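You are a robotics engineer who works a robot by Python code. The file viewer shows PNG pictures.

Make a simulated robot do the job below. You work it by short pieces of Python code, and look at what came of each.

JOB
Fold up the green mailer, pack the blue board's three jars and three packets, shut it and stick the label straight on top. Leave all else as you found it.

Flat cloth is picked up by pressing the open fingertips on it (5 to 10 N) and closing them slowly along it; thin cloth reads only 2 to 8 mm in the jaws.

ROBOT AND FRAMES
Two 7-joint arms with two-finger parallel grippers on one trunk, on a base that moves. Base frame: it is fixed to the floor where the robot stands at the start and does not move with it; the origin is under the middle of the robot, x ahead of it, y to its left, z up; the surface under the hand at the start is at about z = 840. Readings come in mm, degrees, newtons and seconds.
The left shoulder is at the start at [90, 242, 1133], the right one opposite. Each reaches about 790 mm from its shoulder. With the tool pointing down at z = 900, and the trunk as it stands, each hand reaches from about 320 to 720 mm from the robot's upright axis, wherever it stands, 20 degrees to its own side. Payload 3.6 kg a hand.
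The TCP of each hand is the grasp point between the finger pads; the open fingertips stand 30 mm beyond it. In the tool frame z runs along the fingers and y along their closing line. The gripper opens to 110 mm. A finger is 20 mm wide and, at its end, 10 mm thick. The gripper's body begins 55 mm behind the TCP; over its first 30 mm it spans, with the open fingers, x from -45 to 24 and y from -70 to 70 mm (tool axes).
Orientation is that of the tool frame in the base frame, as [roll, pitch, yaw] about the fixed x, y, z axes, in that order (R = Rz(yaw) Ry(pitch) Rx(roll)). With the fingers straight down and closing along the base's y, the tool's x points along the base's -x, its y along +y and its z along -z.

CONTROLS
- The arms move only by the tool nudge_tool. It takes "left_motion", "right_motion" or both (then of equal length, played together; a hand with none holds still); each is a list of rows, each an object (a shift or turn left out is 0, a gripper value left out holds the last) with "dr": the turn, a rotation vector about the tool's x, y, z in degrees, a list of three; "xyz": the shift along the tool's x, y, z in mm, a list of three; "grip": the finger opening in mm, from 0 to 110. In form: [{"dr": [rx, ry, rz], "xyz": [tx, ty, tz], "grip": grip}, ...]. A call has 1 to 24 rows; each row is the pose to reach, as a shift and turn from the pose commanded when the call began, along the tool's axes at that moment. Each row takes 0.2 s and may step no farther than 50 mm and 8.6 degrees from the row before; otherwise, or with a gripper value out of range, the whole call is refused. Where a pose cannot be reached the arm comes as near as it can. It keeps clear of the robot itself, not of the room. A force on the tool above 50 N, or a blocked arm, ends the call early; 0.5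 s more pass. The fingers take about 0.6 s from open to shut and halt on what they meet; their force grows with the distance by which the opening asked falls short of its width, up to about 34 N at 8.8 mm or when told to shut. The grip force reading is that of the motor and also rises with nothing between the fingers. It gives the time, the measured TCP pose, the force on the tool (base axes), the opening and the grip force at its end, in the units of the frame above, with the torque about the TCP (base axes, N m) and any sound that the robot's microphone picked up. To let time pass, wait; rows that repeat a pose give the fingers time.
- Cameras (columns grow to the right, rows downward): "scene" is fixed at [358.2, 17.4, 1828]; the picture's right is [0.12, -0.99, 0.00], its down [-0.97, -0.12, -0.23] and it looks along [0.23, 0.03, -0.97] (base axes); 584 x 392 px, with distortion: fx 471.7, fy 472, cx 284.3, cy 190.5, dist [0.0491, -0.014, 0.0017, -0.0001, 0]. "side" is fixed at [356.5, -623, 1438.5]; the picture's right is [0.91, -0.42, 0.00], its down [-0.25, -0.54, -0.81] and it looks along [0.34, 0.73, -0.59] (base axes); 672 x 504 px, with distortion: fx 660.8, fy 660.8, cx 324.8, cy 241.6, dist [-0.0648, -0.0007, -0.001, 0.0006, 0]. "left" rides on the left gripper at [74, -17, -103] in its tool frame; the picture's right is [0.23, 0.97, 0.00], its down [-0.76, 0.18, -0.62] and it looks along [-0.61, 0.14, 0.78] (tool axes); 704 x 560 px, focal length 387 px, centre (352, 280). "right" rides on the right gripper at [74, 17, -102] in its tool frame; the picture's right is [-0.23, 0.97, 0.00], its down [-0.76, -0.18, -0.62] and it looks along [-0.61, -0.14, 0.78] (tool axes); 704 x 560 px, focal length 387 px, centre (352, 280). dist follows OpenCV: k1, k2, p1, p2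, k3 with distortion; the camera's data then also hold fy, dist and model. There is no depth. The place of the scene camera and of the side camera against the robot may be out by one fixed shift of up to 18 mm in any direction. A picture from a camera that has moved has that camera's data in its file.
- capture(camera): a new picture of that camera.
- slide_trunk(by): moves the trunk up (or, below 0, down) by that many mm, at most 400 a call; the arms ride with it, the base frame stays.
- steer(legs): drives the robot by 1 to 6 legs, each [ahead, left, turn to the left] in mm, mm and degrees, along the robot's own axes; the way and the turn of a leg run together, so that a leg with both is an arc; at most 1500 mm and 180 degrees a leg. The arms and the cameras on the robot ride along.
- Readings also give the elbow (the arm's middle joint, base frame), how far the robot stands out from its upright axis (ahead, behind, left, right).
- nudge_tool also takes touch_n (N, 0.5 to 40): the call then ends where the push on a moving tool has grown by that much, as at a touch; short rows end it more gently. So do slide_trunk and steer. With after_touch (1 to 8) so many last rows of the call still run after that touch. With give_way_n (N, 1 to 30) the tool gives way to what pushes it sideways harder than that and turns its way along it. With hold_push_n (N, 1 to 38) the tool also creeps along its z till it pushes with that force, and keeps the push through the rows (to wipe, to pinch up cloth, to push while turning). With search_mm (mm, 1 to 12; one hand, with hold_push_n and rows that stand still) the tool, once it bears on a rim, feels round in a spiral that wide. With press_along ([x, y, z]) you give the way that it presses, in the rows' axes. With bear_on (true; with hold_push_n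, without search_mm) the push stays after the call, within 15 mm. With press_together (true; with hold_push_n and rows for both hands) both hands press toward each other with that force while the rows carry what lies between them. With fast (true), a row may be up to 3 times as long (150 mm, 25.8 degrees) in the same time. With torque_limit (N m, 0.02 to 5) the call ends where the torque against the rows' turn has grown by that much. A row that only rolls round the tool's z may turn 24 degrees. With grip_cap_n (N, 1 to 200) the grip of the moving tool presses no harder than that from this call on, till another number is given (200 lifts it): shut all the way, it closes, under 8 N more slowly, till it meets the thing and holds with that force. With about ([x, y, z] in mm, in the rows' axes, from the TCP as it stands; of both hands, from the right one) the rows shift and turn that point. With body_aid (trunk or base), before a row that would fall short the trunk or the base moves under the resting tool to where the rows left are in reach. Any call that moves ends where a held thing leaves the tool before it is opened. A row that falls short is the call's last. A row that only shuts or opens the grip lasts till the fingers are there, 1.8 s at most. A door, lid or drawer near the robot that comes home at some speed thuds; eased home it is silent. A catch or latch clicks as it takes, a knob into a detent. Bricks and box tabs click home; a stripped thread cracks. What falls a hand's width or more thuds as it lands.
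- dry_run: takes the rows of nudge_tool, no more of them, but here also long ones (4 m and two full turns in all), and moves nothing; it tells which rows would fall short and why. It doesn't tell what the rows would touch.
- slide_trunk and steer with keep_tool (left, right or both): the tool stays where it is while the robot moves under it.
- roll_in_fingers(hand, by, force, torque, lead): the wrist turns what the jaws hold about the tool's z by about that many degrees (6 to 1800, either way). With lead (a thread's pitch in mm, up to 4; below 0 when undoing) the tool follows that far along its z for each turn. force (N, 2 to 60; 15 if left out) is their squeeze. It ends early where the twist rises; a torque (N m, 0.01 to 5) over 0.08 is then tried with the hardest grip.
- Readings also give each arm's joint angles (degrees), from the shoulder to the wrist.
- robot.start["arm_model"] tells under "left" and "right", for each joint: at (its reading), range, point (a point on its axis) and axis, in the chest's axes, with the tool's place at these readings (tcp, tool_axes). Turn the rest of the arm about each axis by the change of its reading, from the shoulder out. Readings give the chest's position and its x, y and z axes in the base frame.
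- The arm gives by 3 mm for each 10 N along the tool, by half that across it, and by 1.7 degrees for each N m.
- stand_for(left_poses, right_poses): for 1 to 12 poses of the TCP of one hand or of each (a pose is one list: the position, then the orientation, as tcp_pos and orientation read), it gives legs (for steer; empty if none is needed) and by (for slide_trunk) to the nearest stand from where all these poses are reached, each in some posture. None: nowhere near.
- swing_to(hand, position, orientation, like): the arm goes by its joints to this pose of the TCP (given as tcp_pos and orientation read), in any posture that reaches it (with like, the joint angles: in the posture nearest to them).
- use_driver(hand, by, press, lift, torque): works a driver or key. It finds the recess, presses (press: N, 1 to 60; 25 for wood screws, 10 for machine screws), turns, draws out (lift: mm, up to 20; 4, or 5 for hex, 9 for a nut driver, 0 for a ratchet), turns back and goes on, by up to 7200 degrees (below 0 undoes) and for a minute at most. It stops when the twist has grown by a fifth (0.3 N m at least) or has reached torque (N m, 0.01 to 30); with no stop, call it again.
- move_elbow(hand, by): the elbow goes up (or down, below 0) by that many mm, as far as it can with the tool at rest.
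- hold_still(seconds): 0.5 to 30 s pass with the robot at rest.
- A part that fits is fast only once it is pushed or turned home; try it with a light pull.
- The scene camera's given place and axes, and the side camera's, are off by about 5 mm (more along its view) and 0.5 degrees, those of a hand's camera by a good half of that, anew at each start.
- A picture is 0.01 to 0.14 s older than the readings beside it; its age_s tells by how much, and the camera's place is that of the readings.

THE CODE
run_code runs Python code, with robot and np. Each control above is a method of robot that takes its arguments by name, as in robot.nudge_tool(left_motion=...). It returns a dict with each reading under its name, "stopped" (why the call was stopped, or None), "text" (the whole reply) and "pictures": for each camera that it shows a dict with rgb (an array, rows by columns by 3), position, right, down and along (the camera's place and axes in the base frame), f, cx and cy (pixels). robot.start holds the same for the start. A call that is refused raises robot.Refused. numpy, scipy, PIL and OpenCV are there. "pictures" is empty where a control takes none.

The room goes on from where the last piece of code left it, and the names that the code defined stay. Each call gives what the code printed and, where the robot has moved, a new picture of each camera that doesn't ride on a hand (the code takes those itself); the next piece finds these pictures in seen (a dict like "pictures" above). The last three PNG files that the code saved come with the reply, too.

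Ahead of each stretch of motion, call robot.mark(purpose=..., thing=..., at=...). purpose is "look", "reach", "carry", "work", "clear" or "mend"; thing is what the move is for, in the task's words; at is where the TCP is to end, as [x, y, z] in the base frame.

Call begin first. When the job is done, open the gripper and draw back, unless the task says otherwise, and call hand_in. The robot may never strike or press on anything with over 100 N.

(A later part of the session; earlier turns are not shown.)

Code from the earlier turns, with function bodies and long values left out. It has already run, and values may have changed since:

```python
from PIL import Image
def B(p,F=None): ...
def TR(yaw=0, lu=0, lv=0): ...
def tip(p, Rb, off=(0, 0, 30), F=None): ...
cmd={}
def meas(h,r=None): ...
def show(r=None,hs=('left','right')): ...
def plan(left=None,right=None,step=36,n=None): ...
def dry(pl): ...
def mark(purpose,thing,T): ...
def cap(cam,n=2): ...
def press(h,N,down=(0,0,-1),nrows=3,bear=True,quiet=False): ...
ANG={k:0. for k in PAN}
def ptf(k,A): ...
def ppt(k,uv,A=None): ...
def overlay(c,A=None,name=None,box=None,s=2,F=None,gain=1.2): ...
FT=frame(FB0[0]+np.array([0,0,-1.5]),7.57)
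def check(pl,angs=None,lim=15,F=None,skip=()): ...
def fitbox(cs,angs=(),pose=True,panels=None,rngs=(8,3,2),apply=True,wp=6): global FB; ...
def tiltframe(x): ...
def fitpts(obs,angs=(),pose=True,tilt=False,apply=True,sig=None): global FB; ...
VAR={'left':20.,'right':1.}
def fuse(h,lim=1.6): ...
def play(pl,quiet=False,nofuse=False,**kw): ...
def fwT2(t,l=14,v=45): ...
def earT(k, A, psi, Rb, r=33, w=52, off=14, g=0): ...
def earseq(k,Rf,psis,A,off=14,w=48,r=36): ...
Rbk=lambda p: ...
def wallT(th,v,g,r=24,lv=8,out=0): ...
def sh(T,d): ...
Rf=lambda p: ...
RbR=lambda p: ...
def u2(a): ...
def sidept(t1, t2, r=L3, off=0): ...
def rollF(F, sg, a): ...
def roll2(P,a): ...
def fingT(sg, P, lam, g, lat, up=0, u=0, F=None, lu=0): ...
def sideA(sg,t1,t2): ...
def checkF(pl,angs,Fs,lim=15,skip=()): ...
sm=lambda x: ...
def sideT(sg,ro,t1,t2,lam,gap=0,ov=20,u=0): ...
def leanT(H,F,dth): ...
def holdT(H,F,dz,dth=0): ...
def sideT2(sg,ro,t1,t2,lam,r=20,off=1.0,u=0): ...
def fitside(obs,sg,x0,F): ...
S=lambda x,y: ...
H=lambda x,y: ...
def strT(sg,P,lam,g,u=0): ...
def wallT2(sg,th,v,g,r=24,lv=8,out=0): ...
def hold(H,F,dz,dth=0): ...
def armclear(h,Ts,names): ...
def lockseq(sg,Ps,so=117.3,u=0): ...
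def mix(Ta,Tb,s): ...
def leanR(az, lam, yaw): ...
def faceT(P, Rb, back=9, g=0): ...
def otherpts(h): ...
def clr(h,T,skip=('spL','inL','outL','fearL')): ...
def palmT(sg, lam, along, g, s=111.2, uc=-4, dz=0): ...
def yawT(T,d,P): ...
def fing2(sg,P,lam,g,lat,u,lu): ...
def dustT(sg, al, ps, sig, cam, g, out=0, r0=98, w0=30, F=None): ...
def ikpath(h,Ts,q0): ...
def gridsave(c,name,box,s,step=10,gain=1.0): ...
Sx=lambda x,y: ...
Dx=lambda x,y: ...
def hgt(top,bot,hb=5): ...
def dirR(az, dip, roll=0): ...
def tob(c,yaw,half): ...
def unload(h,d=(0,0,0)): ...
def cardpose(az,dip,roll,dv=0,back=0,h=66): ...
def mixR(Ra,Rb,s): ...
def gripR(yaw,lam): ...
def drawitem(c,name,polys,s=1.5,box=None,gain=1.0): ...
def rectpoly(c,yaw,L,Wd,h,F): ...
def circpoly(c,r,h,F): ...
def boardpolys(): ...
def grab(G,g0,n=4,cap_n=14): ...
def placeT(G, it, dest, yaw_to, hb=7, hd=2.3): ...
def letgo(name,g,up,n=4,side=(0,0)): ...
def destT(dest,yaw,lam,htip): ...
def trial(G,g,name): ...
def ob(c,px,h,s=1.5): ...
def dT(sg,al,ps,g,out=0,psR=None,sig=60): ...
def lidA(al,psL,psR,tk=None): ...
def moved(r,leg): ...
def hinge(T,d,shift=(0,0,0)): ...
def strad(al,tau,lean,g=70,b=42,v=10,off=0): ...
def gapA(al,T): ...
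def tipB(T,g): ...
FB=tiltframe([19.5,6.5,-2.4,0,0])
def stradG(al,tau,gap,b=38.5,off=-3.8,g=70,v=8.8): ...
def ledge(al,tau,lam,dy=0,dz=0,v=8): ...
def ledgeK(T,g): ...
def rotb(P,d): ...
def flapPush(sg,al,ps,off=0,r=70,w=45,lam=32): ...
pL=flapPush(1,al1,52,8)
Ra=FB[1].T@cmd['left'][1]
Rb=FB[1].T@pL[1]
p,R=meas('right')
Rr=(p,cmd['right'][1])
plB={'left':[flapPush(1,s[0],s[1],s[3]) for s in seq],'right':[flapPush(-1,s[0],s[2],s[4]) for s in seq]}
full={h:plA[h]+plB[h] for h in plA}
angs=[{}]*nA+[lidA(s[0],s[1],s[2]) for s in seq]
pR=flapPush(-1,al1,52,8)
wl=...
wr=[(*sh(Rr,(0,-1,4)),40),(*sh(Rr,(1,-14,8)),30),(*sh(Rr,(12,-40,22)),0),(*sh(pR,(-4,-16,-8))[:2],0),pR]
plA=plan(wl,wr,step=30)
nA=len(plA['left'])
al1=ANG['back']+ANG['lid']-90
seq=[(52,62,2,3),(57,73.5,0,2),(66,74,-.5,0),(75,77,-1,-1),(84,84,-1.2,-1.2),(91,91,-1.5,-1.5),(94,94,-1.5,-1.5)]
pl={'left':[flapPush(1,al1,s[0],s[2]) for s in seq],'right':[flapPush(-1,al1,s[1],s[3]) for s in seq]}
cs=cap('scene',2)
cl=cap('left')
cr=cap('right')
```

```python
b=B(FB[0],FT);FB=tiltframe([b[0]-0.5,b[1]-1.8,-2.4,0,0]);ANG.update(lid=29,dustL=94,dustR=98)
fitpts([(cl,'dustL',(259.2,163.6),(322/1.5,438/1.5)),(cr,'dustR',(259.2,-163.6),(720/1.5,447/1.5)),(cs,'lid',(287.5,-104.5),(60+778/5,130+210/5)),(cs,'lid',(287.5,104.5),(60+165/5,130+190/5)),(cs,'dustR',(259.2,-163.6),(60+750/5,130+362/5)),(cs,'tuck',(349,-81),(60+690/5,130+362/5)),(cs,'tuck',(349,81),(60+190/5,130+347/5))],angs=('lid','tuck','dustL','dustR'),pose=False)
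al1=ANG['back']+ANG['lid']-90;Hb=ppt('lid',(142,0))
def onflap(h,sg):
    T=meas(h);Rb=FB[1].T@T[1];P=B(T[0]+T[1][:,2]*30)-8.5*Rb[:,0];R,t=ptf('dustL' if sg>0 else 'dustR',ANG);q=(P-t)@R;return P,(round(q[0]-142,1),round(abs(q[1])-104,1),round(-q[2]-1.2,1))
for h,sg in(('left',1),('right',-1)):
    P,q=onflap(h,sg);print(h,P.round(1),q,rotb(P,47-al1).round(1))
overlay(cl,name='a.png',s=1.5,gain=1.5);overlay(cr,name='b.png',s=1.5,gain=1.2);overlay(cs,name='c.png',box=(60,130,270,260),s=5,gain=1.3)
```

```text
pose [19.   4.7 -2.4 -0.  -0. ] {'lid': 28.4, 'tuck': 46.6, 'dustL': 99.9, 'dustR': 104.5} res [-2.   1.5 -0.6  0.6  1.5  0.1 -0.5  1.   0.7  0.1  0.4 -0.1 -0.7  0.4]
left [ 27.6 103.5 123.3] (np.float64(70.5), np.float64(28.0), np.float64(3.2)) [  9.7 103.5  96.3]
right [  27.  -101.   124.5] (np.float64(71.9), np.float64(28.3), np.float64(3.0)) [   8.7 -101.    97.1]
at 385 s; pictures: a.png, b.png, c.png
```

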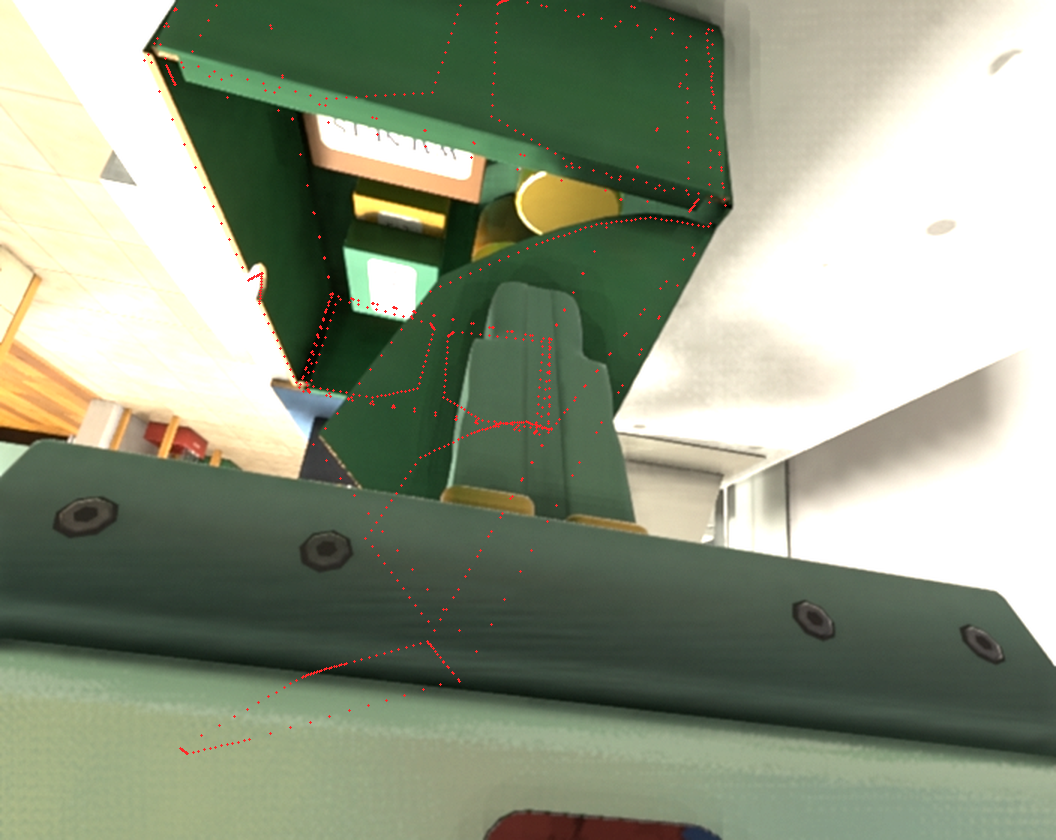

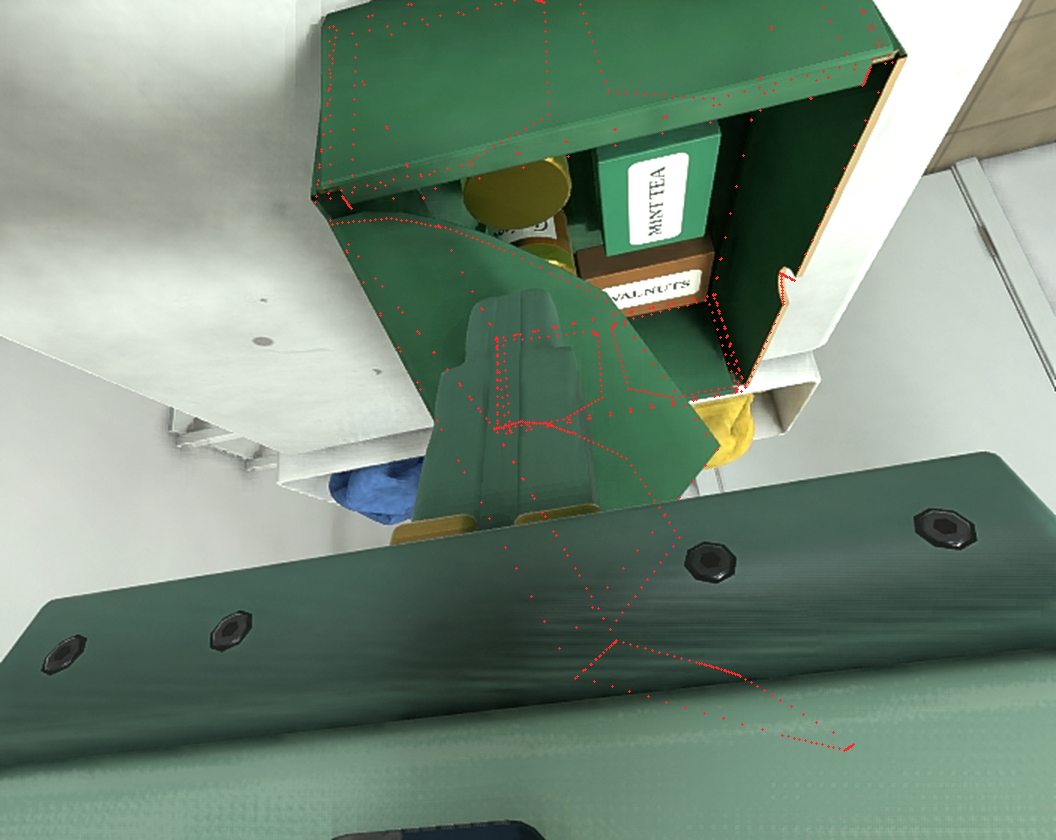

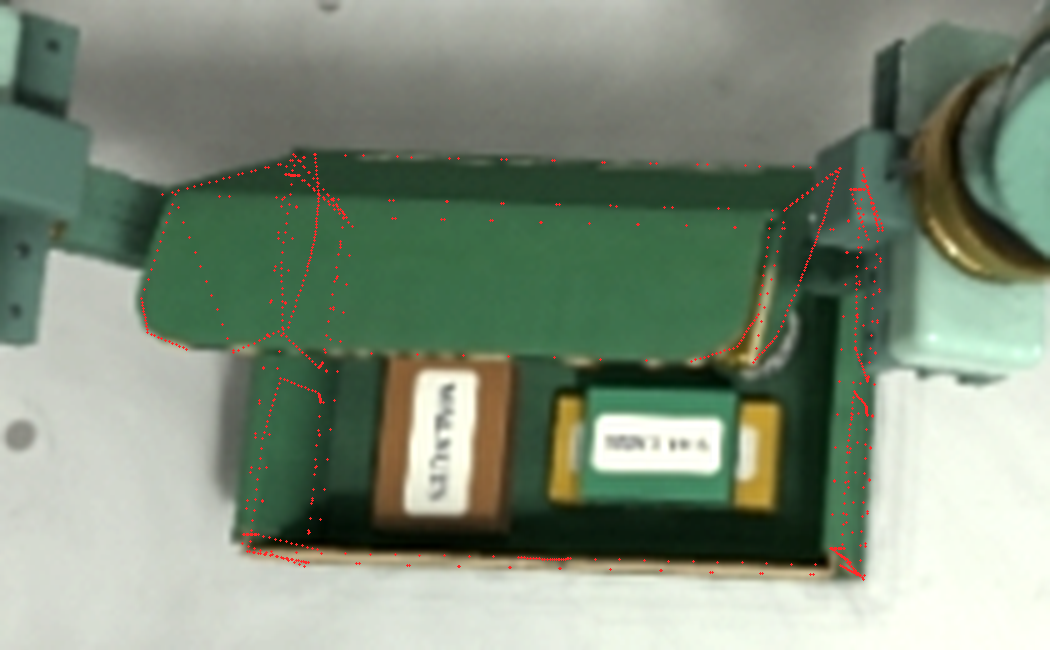

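```python
pl={}
for h,sg,e in(('left',1,1.8),('right',-1,2.6)):
    P,_=onflap(h,sg);T0=cmd[h];pl[h]=[(*sh(T0,rotb(P,d)-P+np.array([0,sg*e*min(1,d/8),0])),0) for d in(2,6,11,16,21,25,28)]
mark('work','mailer lid',pl['right'][-1]);play(pl,nofuse=True);ANG.update(back=87,lid=52,dustL=95,dustR=95)
cs=cap('scene',2);cd=cap('side',2);cl=cap('left');cr=cap('right')
overlay(cl,name='a.png',s=1.5,gain=1.5);overlay(cr,name='b.png',s=1.5,gain=1.2);overlay(cs,name='c.png',box=(60,130,270,270),s=5,gain=1.3)
```

```text
t 386.5 stopped: None
   left tip [  9.  112.   87.8] z [-0.0, -0.53, -0.85] F [-0.4  2.6 -0. ] w 0.1 gf 26.4 q [100, 36, -89, 76, 140, -85, -32] dcmd [ 0.6 -0.6 -0.6]
   right tip [   9.1 -109.7   88.8] z [-0.0, 0.53, -0.85] F [-0.4 -2.3  1. ] w 0.0 gf 26.5 q [103, 36, -94, 83, 136, -76, -26] dcmd [1.1 0.  0.8]
   >> left joints allow a turn about the tool's z of: [180.0, -220.0] | right joints allow a turn about the tool's z of: [220.0, -160.0] | stops so far: 1, the hardest at 76 N
at 387 s; pictures: scene, side, a.png, b.png, c.png
```

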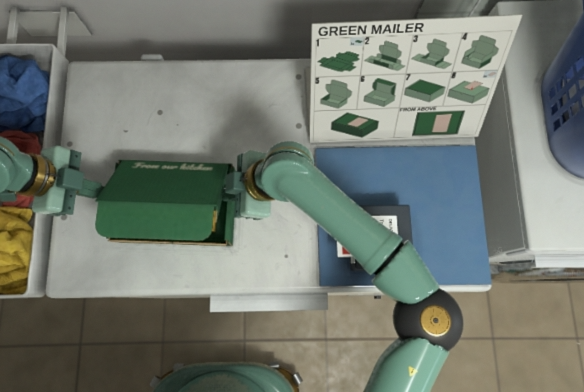

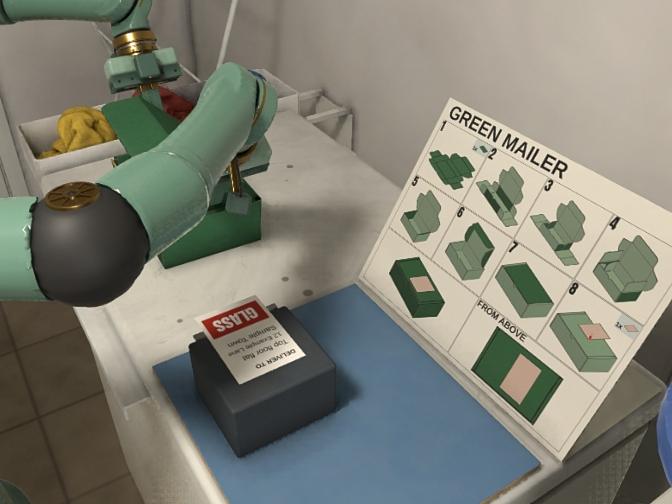

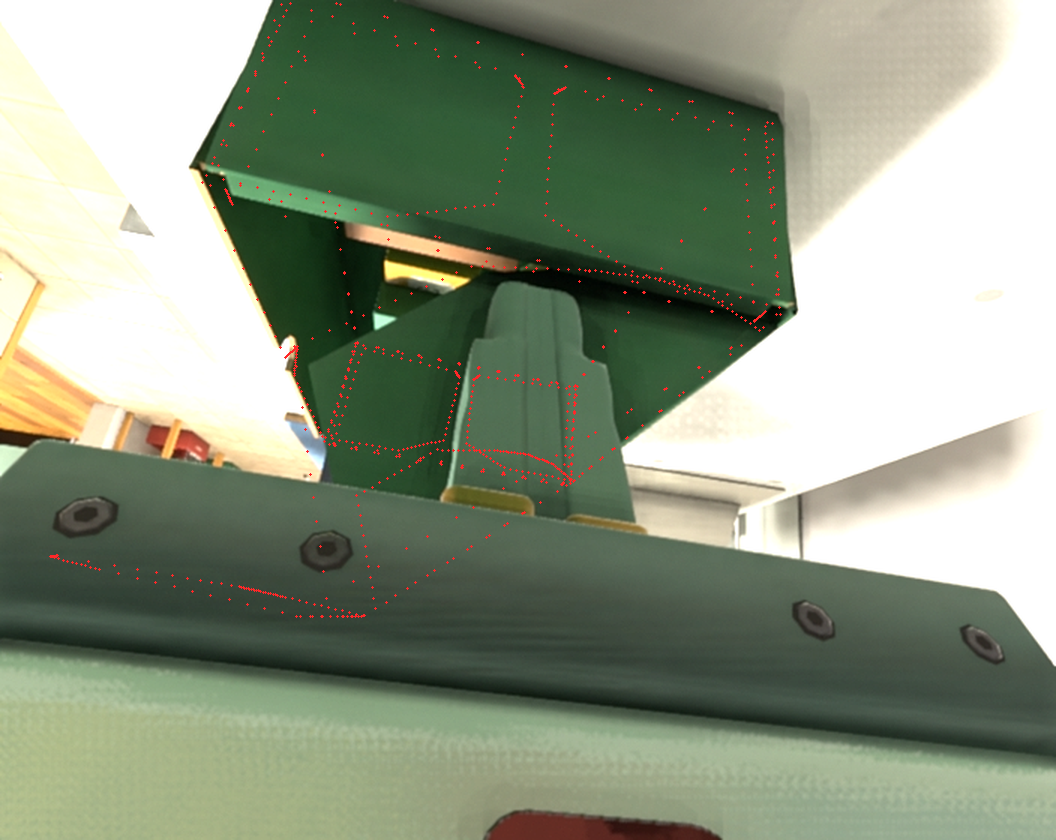

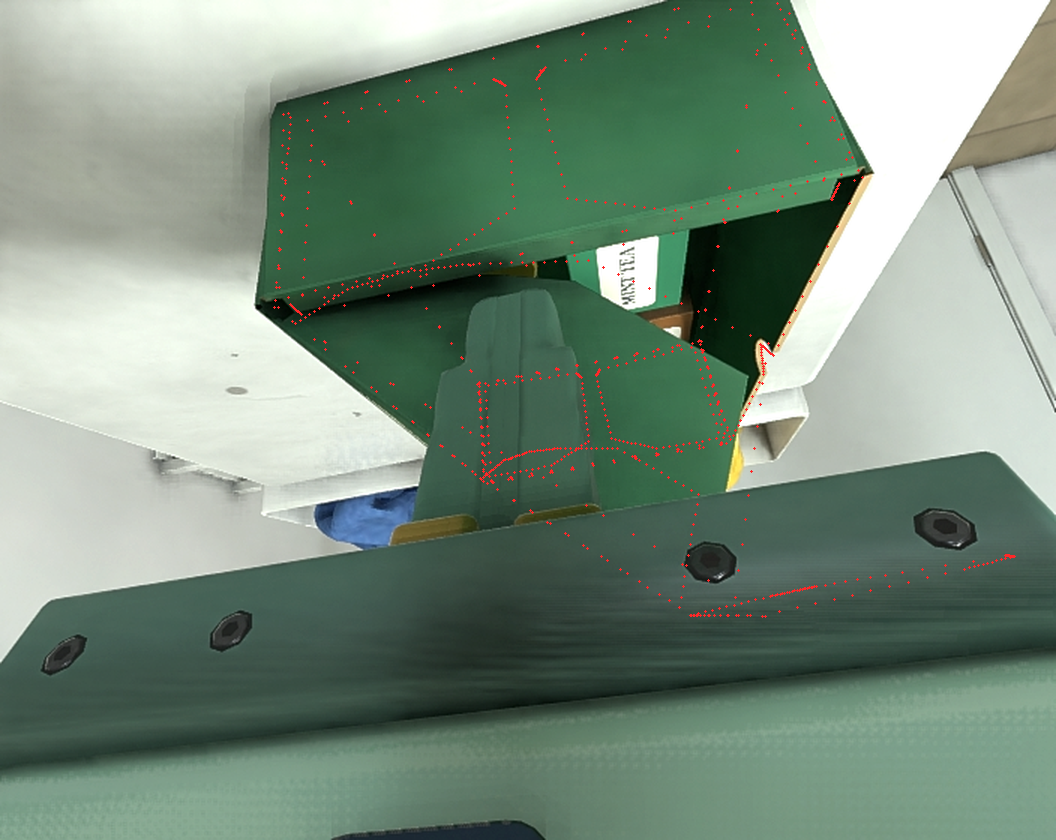

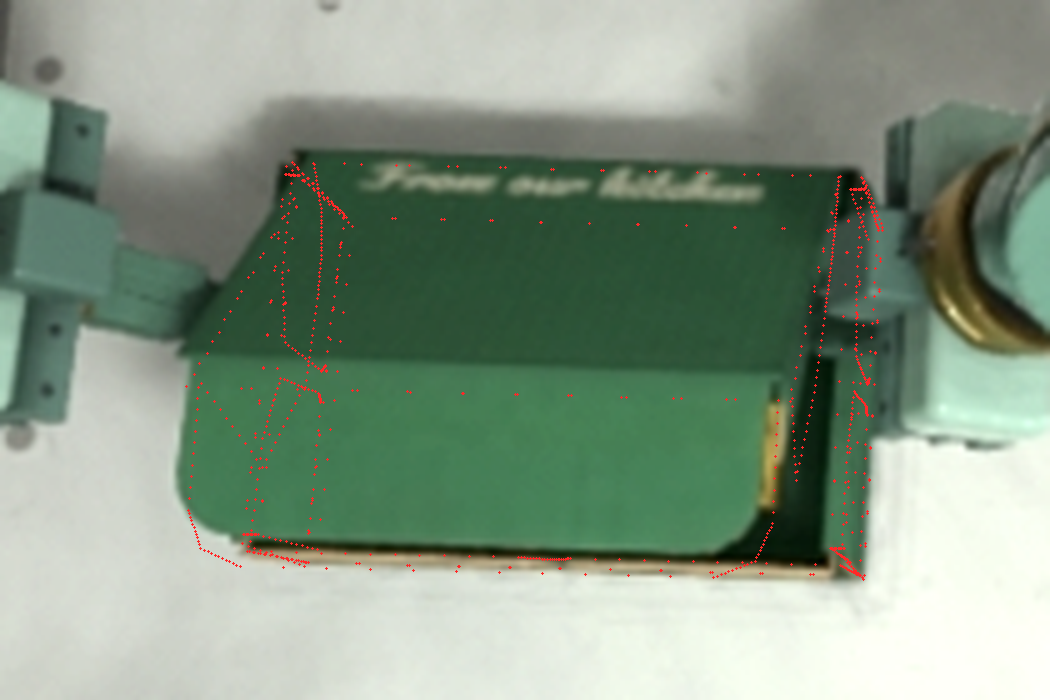

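```python
ANG.update(back=84.5,lid=51,tuck=47)
fitbox([cs,cl,cr],angs=('back','lid','tuck'),panels=['lid','tuck','back','outL','outR'],rngs=(5,2,2))
vo=np.mean([ob(cr,p,70.6)[1] for p in((268,301),(862,171))]);print(vo)
Hd=tip((2,-118,69),gripR(90,28));T0=cmd['right']
wr=[(*sh(T0,(0,-5,0)),0),(*sh(Hd,(3,-1,12)),20),(*sh(Hd,(0,0,3)),40),(*Hd,40)]
TL0=cmd['left'];Ra=FB[1].T@TL0[1];S1=(*tip((-28,9,203),TR(-90,0,0)),70);Rb=FB[1].T@S1[1]
wl=[(*sh(TL0,(0,8,0)),0),(*sh(TL0,(-3,22,45)),0),(*tip((-12,125,195),mixR(Ra,Rb,.6)),10),(*tip((-24,70,208),mixR(Ra,Rb,.95)),60),S1]
pl=plan(wl,wr,step=34);n=len(pl['left']);pl['right']=plan(right=wr,n=6)['right'];pl['right']+=[pl['right'][-1]]*(n-6)
check(pl,[dict(dustL=88,dustR=88,lid=128-ANG['back'])]*n,lim=14,skip=('fearR','bearR'));dry(pl)
```

```text
fit [30, 3, 2] d [-5.   2.7 -0.8] centre [14.1  7.6] yaw -3.16 {'back': np.float64(79.2), 'lid': np.float64(59.0), 'tuck': np.float64(43.7)} rms 0.63
-120.44999999999999
CHECK n=11: left/f+/dustL 4@0; left/f-/dustL 4@0; right/f+/dustR 2@0; right/f-/dustR 2@0; right/f+/outR -0@5; right/f+/spR -0@5; right/f-/outR -0@5; right/f-/spR -0@5; right/f+/inR 2@5; right/f-/inR 2@5; right/body/lid 13@5; right/body/dustR 13@5; left/f-/tuck 11@10 {'left': [126, 9, -103, 71, 152, -110, 2], 'right': [104, 37, -97, 88, 131, -74, -21]}
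DRY: every row is in reach
at 387 s; pictures: scene, side
```

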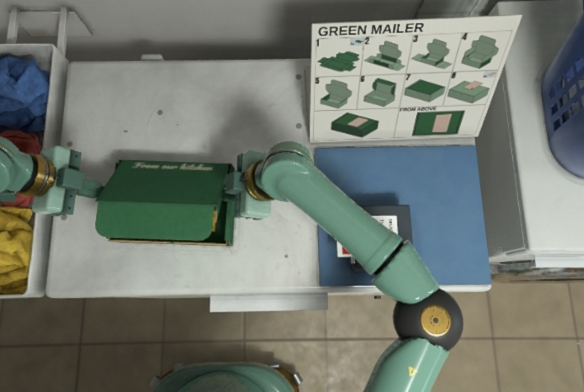

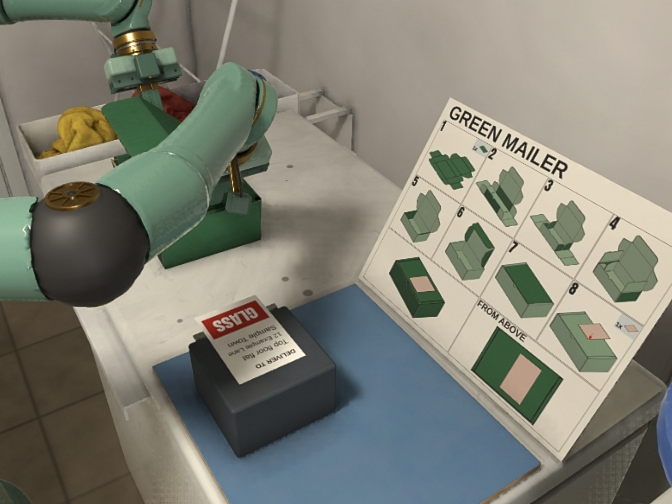

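```python
FB=tiltframe([19.2,5.0,-2.4,0,0]); ANG.update(back=84.5,lid=52,tuck=46,front=86.5)
print(ANG)
```

```text
{'base': 0.0, 'front': 86.5, 'back': 84.5, 'lid': 52, 'tuck': 46, 'fearL': 90, 'bearL': 90, 'dustL': 95, 'outL': 90, 'spL': 90.0, 'inL': 90.0, 'fearR': 90, 'bearR': 90, 'dustR': 95, 'outR': 90, 'spR': 90.0, 'inR': 90.0}
at 387 s; pictures: none, as the robot has not moved
```

```python
cS=cap('scene');cD=cap('side');cL=cap('left');cR=cap('right')
show()
overlay(cD,name='a.png');overlay(cS,name='b.png')
Image.fromarray(np.hstack([cL['rgb'],cR['rgb']])).save('c.png')
```

```text
t 386.5 stopped: None
   left tip [  8.8 111.7  87.8] z [-0.0, -0.53, -0.85] F [-0.4  2.6  0. ] w 0.1 gf 26.4 q [100, 36, -89, 76, 140, -85, -32] dcmd [ 0.6 -0.6 -0.6]
   right tip [   8.9 -110.    88.8] z [-0.0, 0.53, -0.85] F [-0.4 -2.3  1. ] w 0.0 gf 26.5 q [103, 36, -94, 83, 136, -76, -26] dcmd [1.1 0.  0.8]
   >> left joints allow a turn about the tool's z of: [180.0, -220.0] | right joints allow a turn about the tool's z of: [220.0, -160.0] | stops so far: 1, the hardest at 76 N
at 387 s; pictures: a.png, b.png, c.png
```

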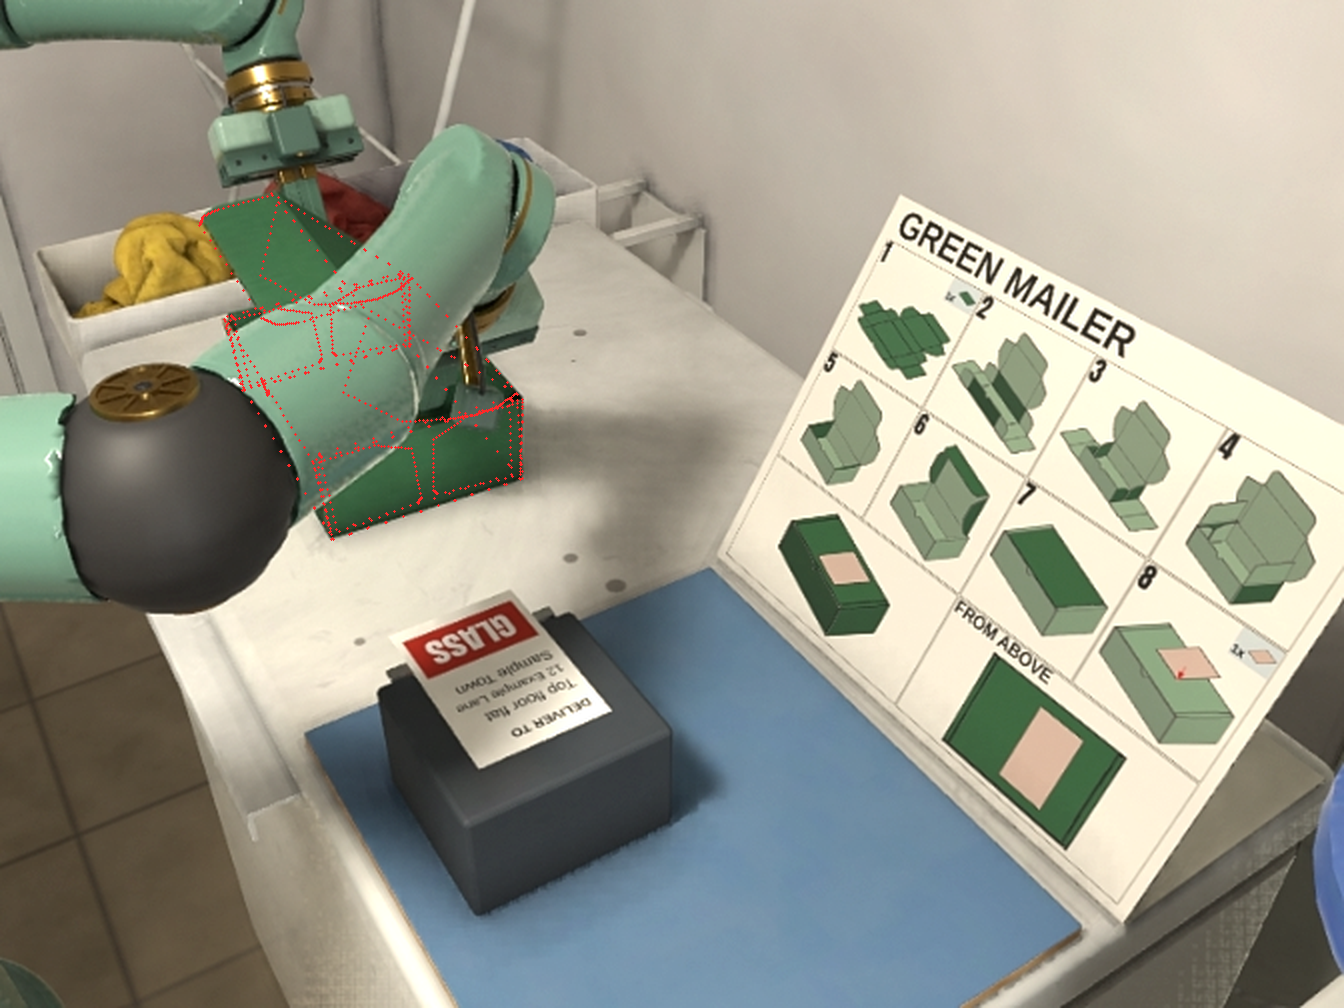

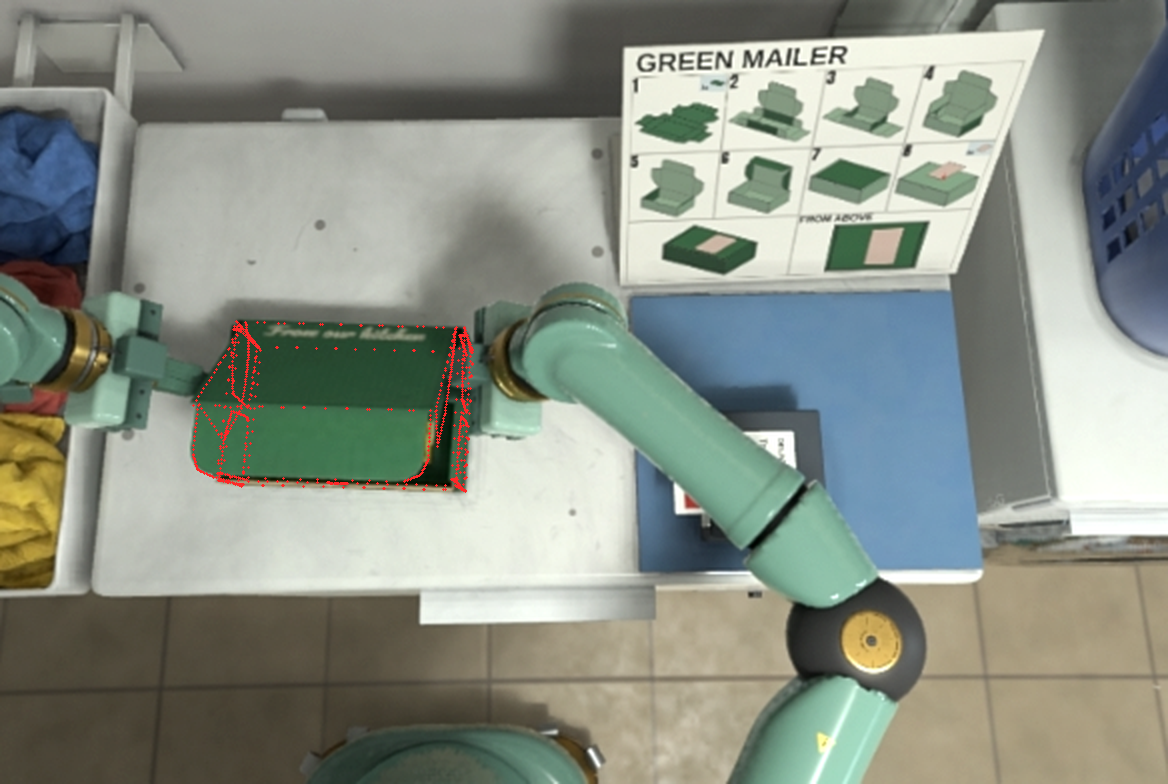

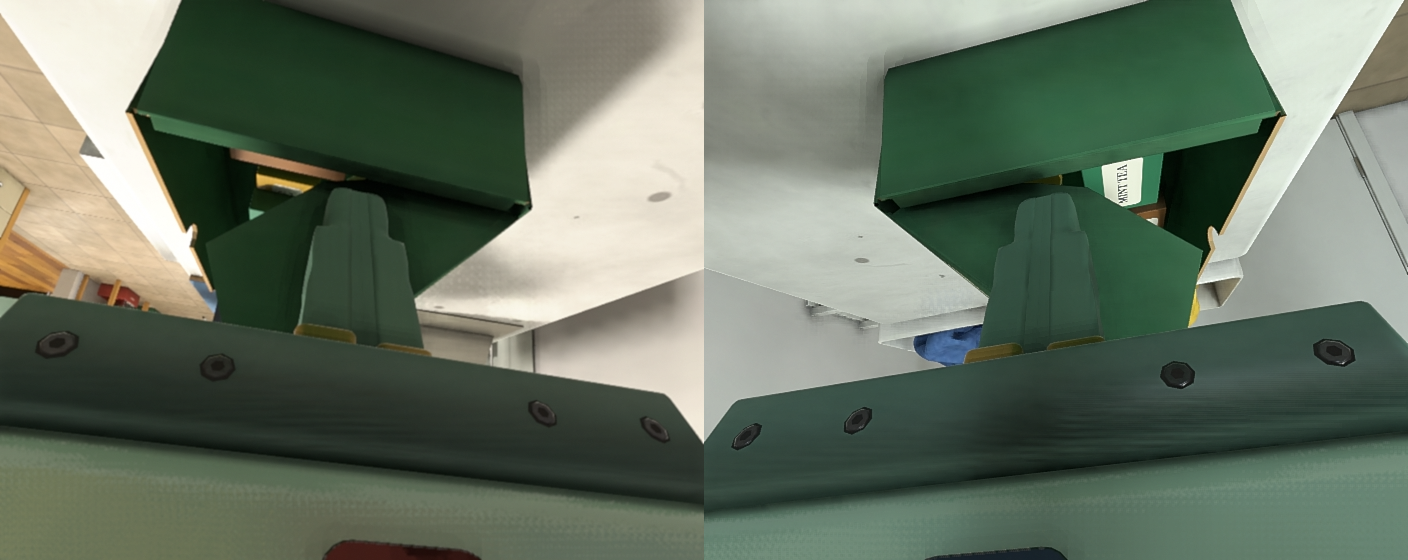

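```python
fitbox([cS,cD],angs=('lid','tuck'),pose=False,panels=['lid','tuck'],apply=False)
Hd=tip((2,-118,71),gripR(90,28))
wl=[(*tip((9,122,98),gripR(-90,31)),0),(*tip((2,136,170),gripR(-90,22)),0),(*tip((-10,108,222),gripR(-90,12)),0),(*tip((-22,52,230),gripR(-90,4)),40),(*tip((-26,9,218),TR(-90,0,0)),70)]
wr=[(*tip((6,-119,84),gripR(90,30)),15),(*Hd,40)]
pl=plan(left=wl,right=wr)
for T in pl['left']: print(B(T[0]+T[1][:,2]*30),round(T[2]))
check(pl,[lidA(46,90,90,46)]*len(pl['left']));check(pl,[lidA(34,85,85,46)]*len(pl['left']));dry(pl)
```

```text
fit [25, 19] d [-0.  0. -0.] centre [19.2  5. ] yaw -2.4 {'lid': np.float64(55.1), 'tuck': np.float64(25.8)} rms 0.75
[  8.9 120.2  95.1] 0
[  8.3 127.2 114.7] 0
[  4.9 133.5 147.6] 0
[  0.7 135.7 178.7] 0
[ -5.6 121.7 210.1] 0
[-12.2 100.5 224.3] 7
[-19.3  69.9 229.2] 28
[-23.2  38.9 228.6] 49
[-25.2  17.9 222. ] 64
[-26.   9. 218.] 70
CHECK n=10: left/f+/dustL 7@0; left/f-/dustL 7@0; right/f+/dustR 0@1; right/f+/outR 1@9; right/f+/spR 1@9; right/f-/lid 12@0; right/f-/dustR 0@1; right/f-/outR 1@9; right/f-/spR 1@9; left/f+/lid 14@1; right/f+/inR 4@9; right/f-/inR 4@9; right/f-/bearR 4@9; right/f+/fearR 6@9; right/body/lid 13@9; right/body/dustR 14@9 {'left': [127, 7, -103, 66, 154, -113, 1], 'right': [104, 37, -96, 85, 132, -76, -23]}
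CHECK n=10: left/f+/dustL 3@0; left/f-/dustL 2@0; right/f+/dustR -1@1; right/f+/outR 1@9; right/f+/spR 1@9; right/f-/dustR -1@2; right/f-/outR 1@9; right/f-/spR 1@9; right/body/lid 13@9; right/body/dustR 12@9; right/f+/inR 4@9; right/f-/inR 4@9; right/f-/bearR 4@9; right/f+/fearR 6@9 {'left': [127, 7, -103, 66, 154, -113, 1], 'right': [104, 37, -96, 85, 132, -76, -23]}
DRY: every row is in reach
at 387 s; pictures: scene, side
```

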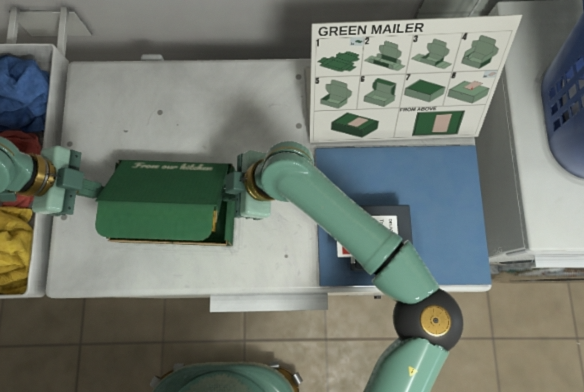

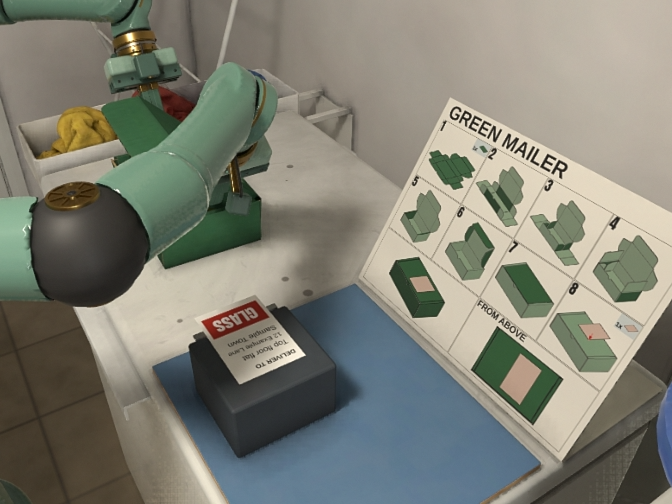

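```python
mark('reach','mailer lid and its tuck flap',pl['left'][-1])
play(pl)
mark('work','hold the mailer down',Hd)
press('right',20)
cS=cap('scene');cD=cap('side');cL=cap('left');cR=cap('right')
overlay(cD,name='a.png',box=(40,40,340,300),s=3)
Image.fromarray(np.hstack([overlay(cL,s=1.2),overlay(cR,s=1.2)])).save('c.png')
```

```text
t 390.0 stopped: None
   left tip [-28.1   8.6 218.6] z [0.0, -0.0, -1.0] F [ 1.2 -1.   0.2] w 69.7 gf 0.1 q [128, 7, -103, 66, 154, -112, 2] dcmd [-2.1 -0.3  0.6]
   right tip [   3.5 -116.3   69. ] z [-0.01, 0.48, -0.88] F [-0.7 -1.   0.3] w 39.8 gf 0.3 q [103, 36, -96, 85, 133, -76, -24] dcmd [ 1.7  1.5 -2.1]
   >> left joints allow a turn about the tool's z of: [210.0, -180.0] | right joints allow a turn about the tool's z of: [220.0, -160.0] | stops so far: 1, the hardest at 76 N
t 390.9 stopped: None
   left tip [-30.2   7.5 218.4] z [0.0, -0.0, -1.0] F [ 0.7  0.4 -0.2] w 69.7 gf 0.0 q [128, 7, -103, 66, 154, -112, 2] dcmd [-3.5 -1.3  0.2]
   right tip [   2.4 -116.6   65.1] z [0.0, 0.48, -0.87] F [ 0.2 -1.2 19.7] w 39.7 gf 0.0 q [102, 37, -95, 85, 132, -75, -24] dcmd [ 0.  -1.5  5.3]
   >> right joints allow a turn about the tool's z of: [220.0, -160.0] | stops so far: 1, the hardest at 76 N
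at 391 s; pictures: scene, side, a.png, c.png
```

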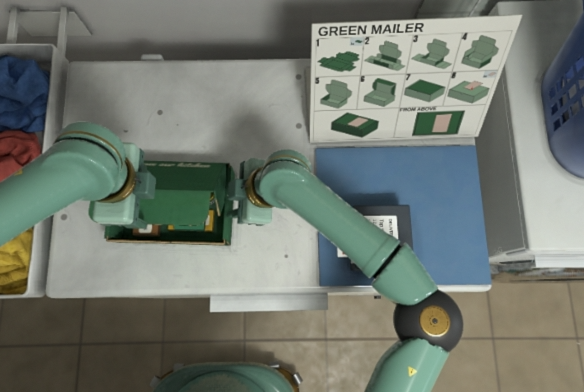

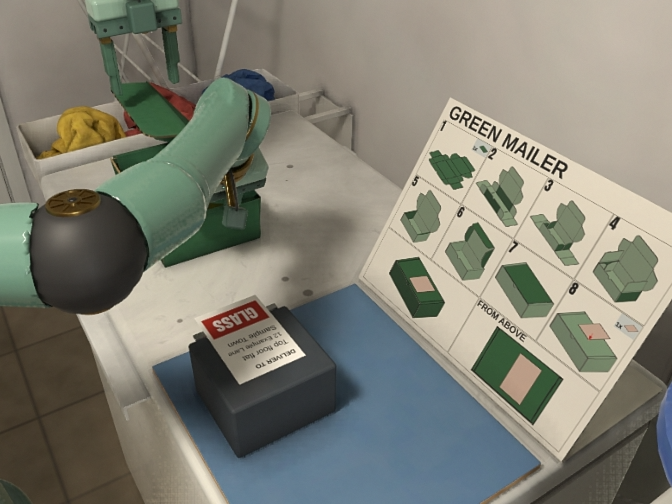

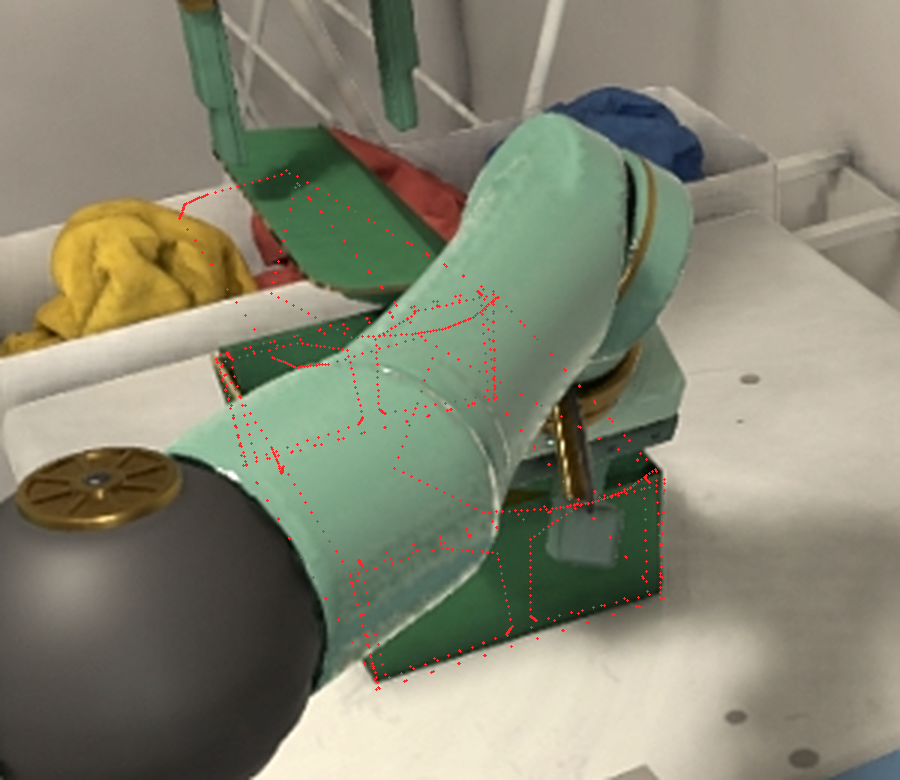

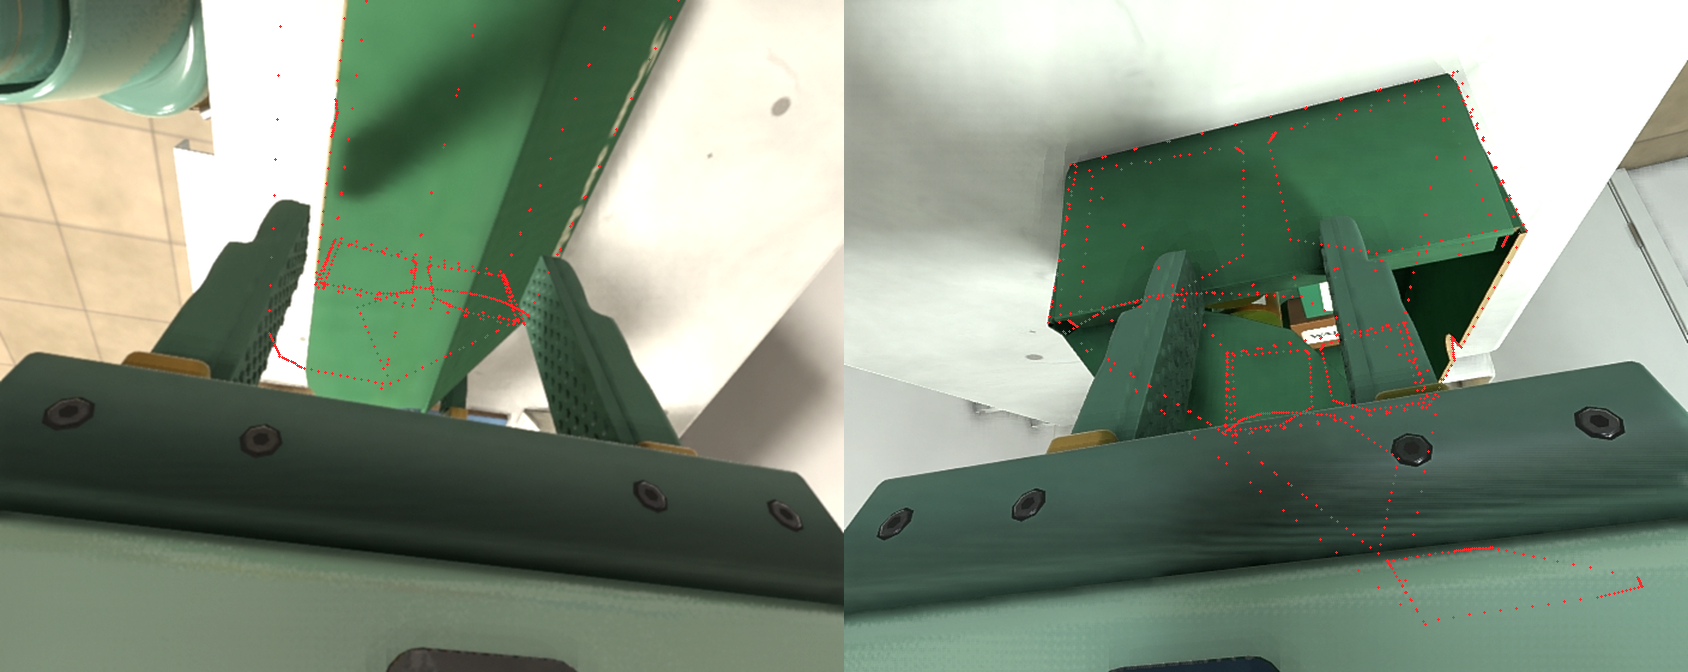

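```python
ANG.update(lid=41,tuck=46,dustL=85,dustR=85)
fitbox([cS,cD,cL],angs=('lid','tuck'),pose=False,panels=['lid','tuck'],apply=False)
gridsave(cR,'a.png',(140,170,560,400),3,20,1.8)
gridsave(cS,'b.png',(90,140,280,260),6,10,1.4)
gridsave(cD,'c.png',(90,60,290,240),5,10,1.4)
```

```text
fit [5, 23, 17] d [-0.  0. -0.] centre [19.2  5. ] yaw -2.4 {'lid': np.float64(40.0), 'tuck': np.float64(51.8)} rms 0.63
at 391 s; pictures: a.png, b.png, c.png
```

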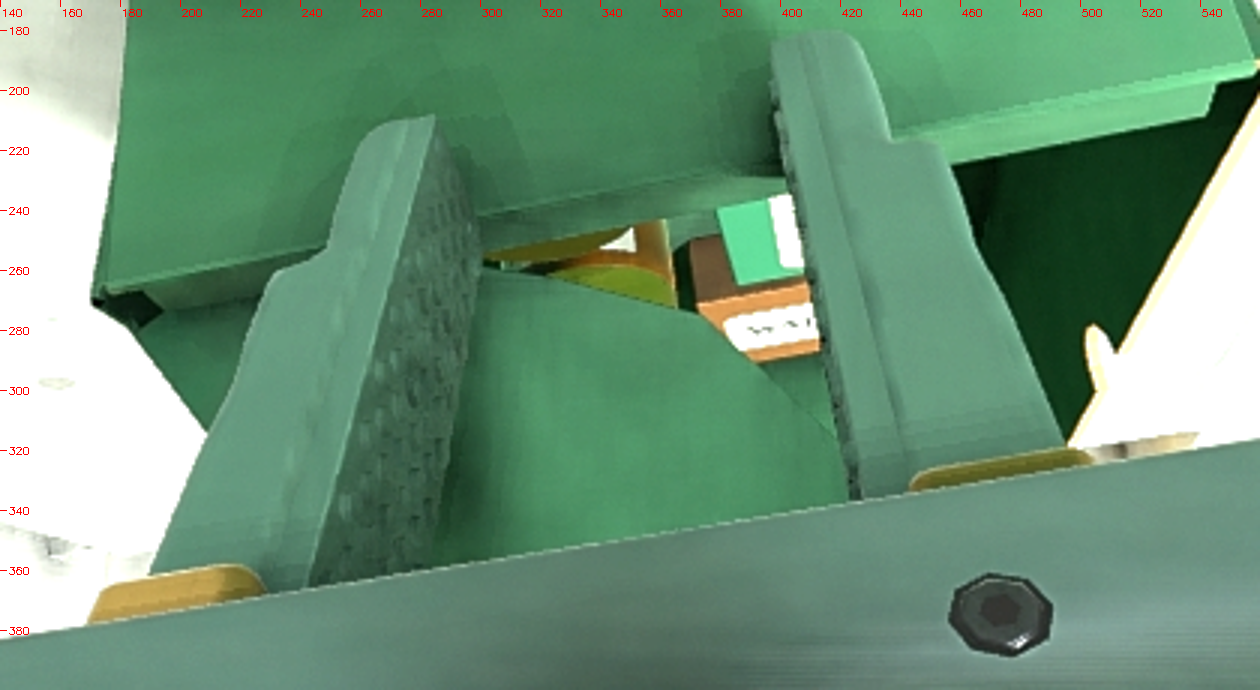

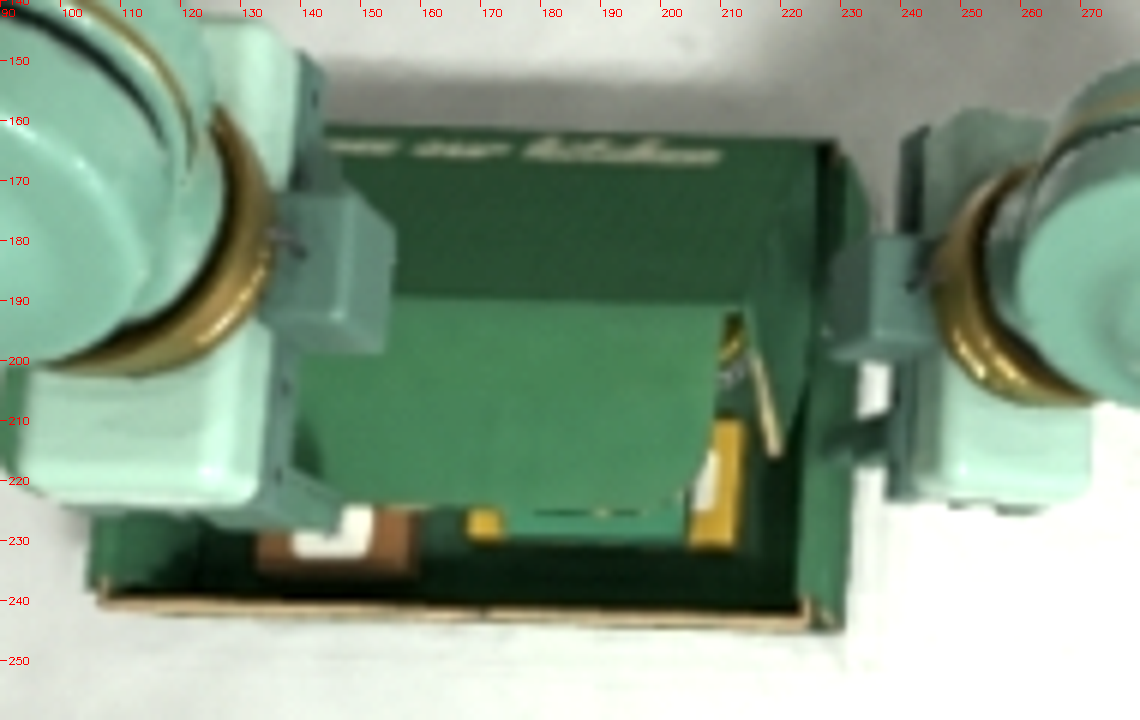

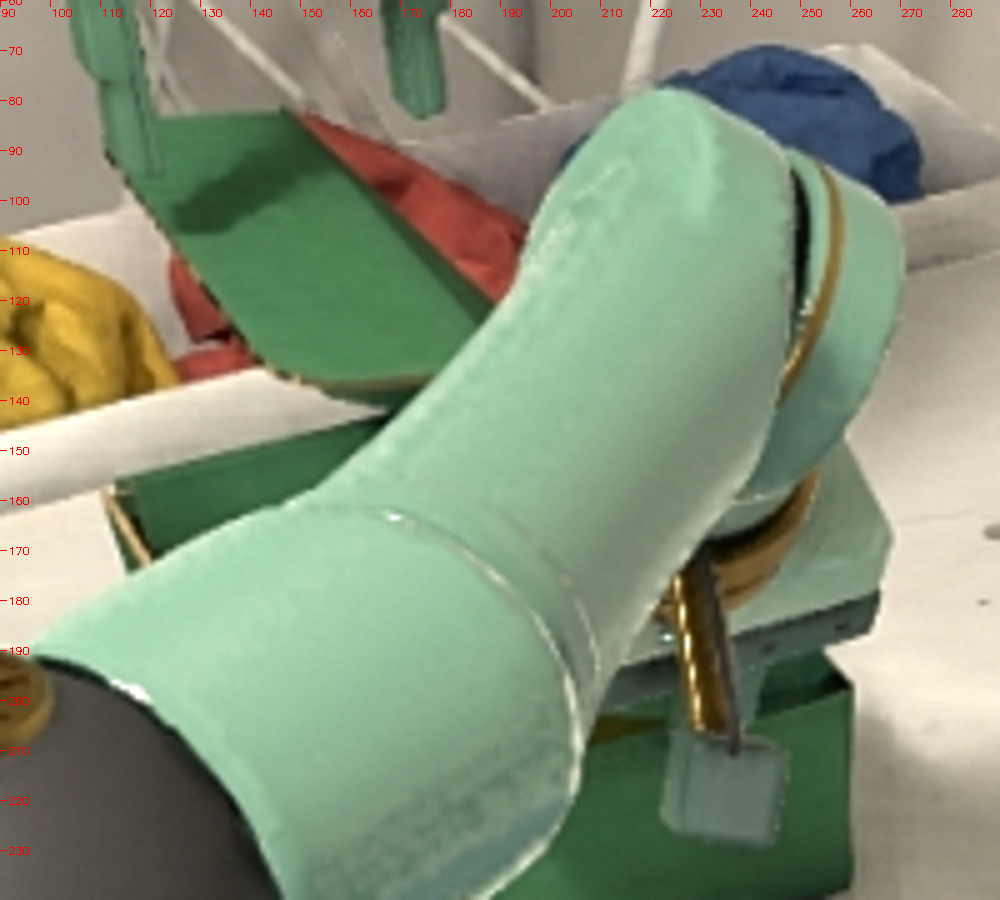

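```python
fitpts([(cD,'lid',(287.5,104.5),(147.5,81.5)),(cD,'tuck',(349,-81),(142,132.5)),(cD,'tuck',(349,81),(111,90)),(cS,'lid',(287.5,-104.5),(213.5,190.5)),(cS,'tuck',(349,-81),(198,225.5)),(cS,'dustR',(259.2,-163.6),(219,215.5)),(cR,'dustR',(206,-163.6),(374,275))],angs=('lid','tuck','dustR'),pose=False)
ANG['dustL']=ANG['dustR']
overlay(cD,name='a.png',box=(90,60,290,240),s=5,gain=1.4)
overlay(cS,name='b.png',box=(70,140,280,260),s=6,gain=1.4)
Image.fromarray(np.hstack([overlay(cL,s=1.2),overlay(cR,s=1.2,gain=1.8)])).save('c.png')
print(ANG['lid']+ANG['back']-90)
```

```text
pose [19.2  5.  -2.4 -0.  -0. ] {'lid': 41.0, 'tuck': 44.1, 'dustR': 89.7} res [-0.4  1.3  1.5  0.6 -0.2 -0.6  3.9  0.9  1.8 -0.5  1.5  0.5  2.7  1.6]
35.51268487394367
at 391 s; pictures: a.png, b.png, c.png
```

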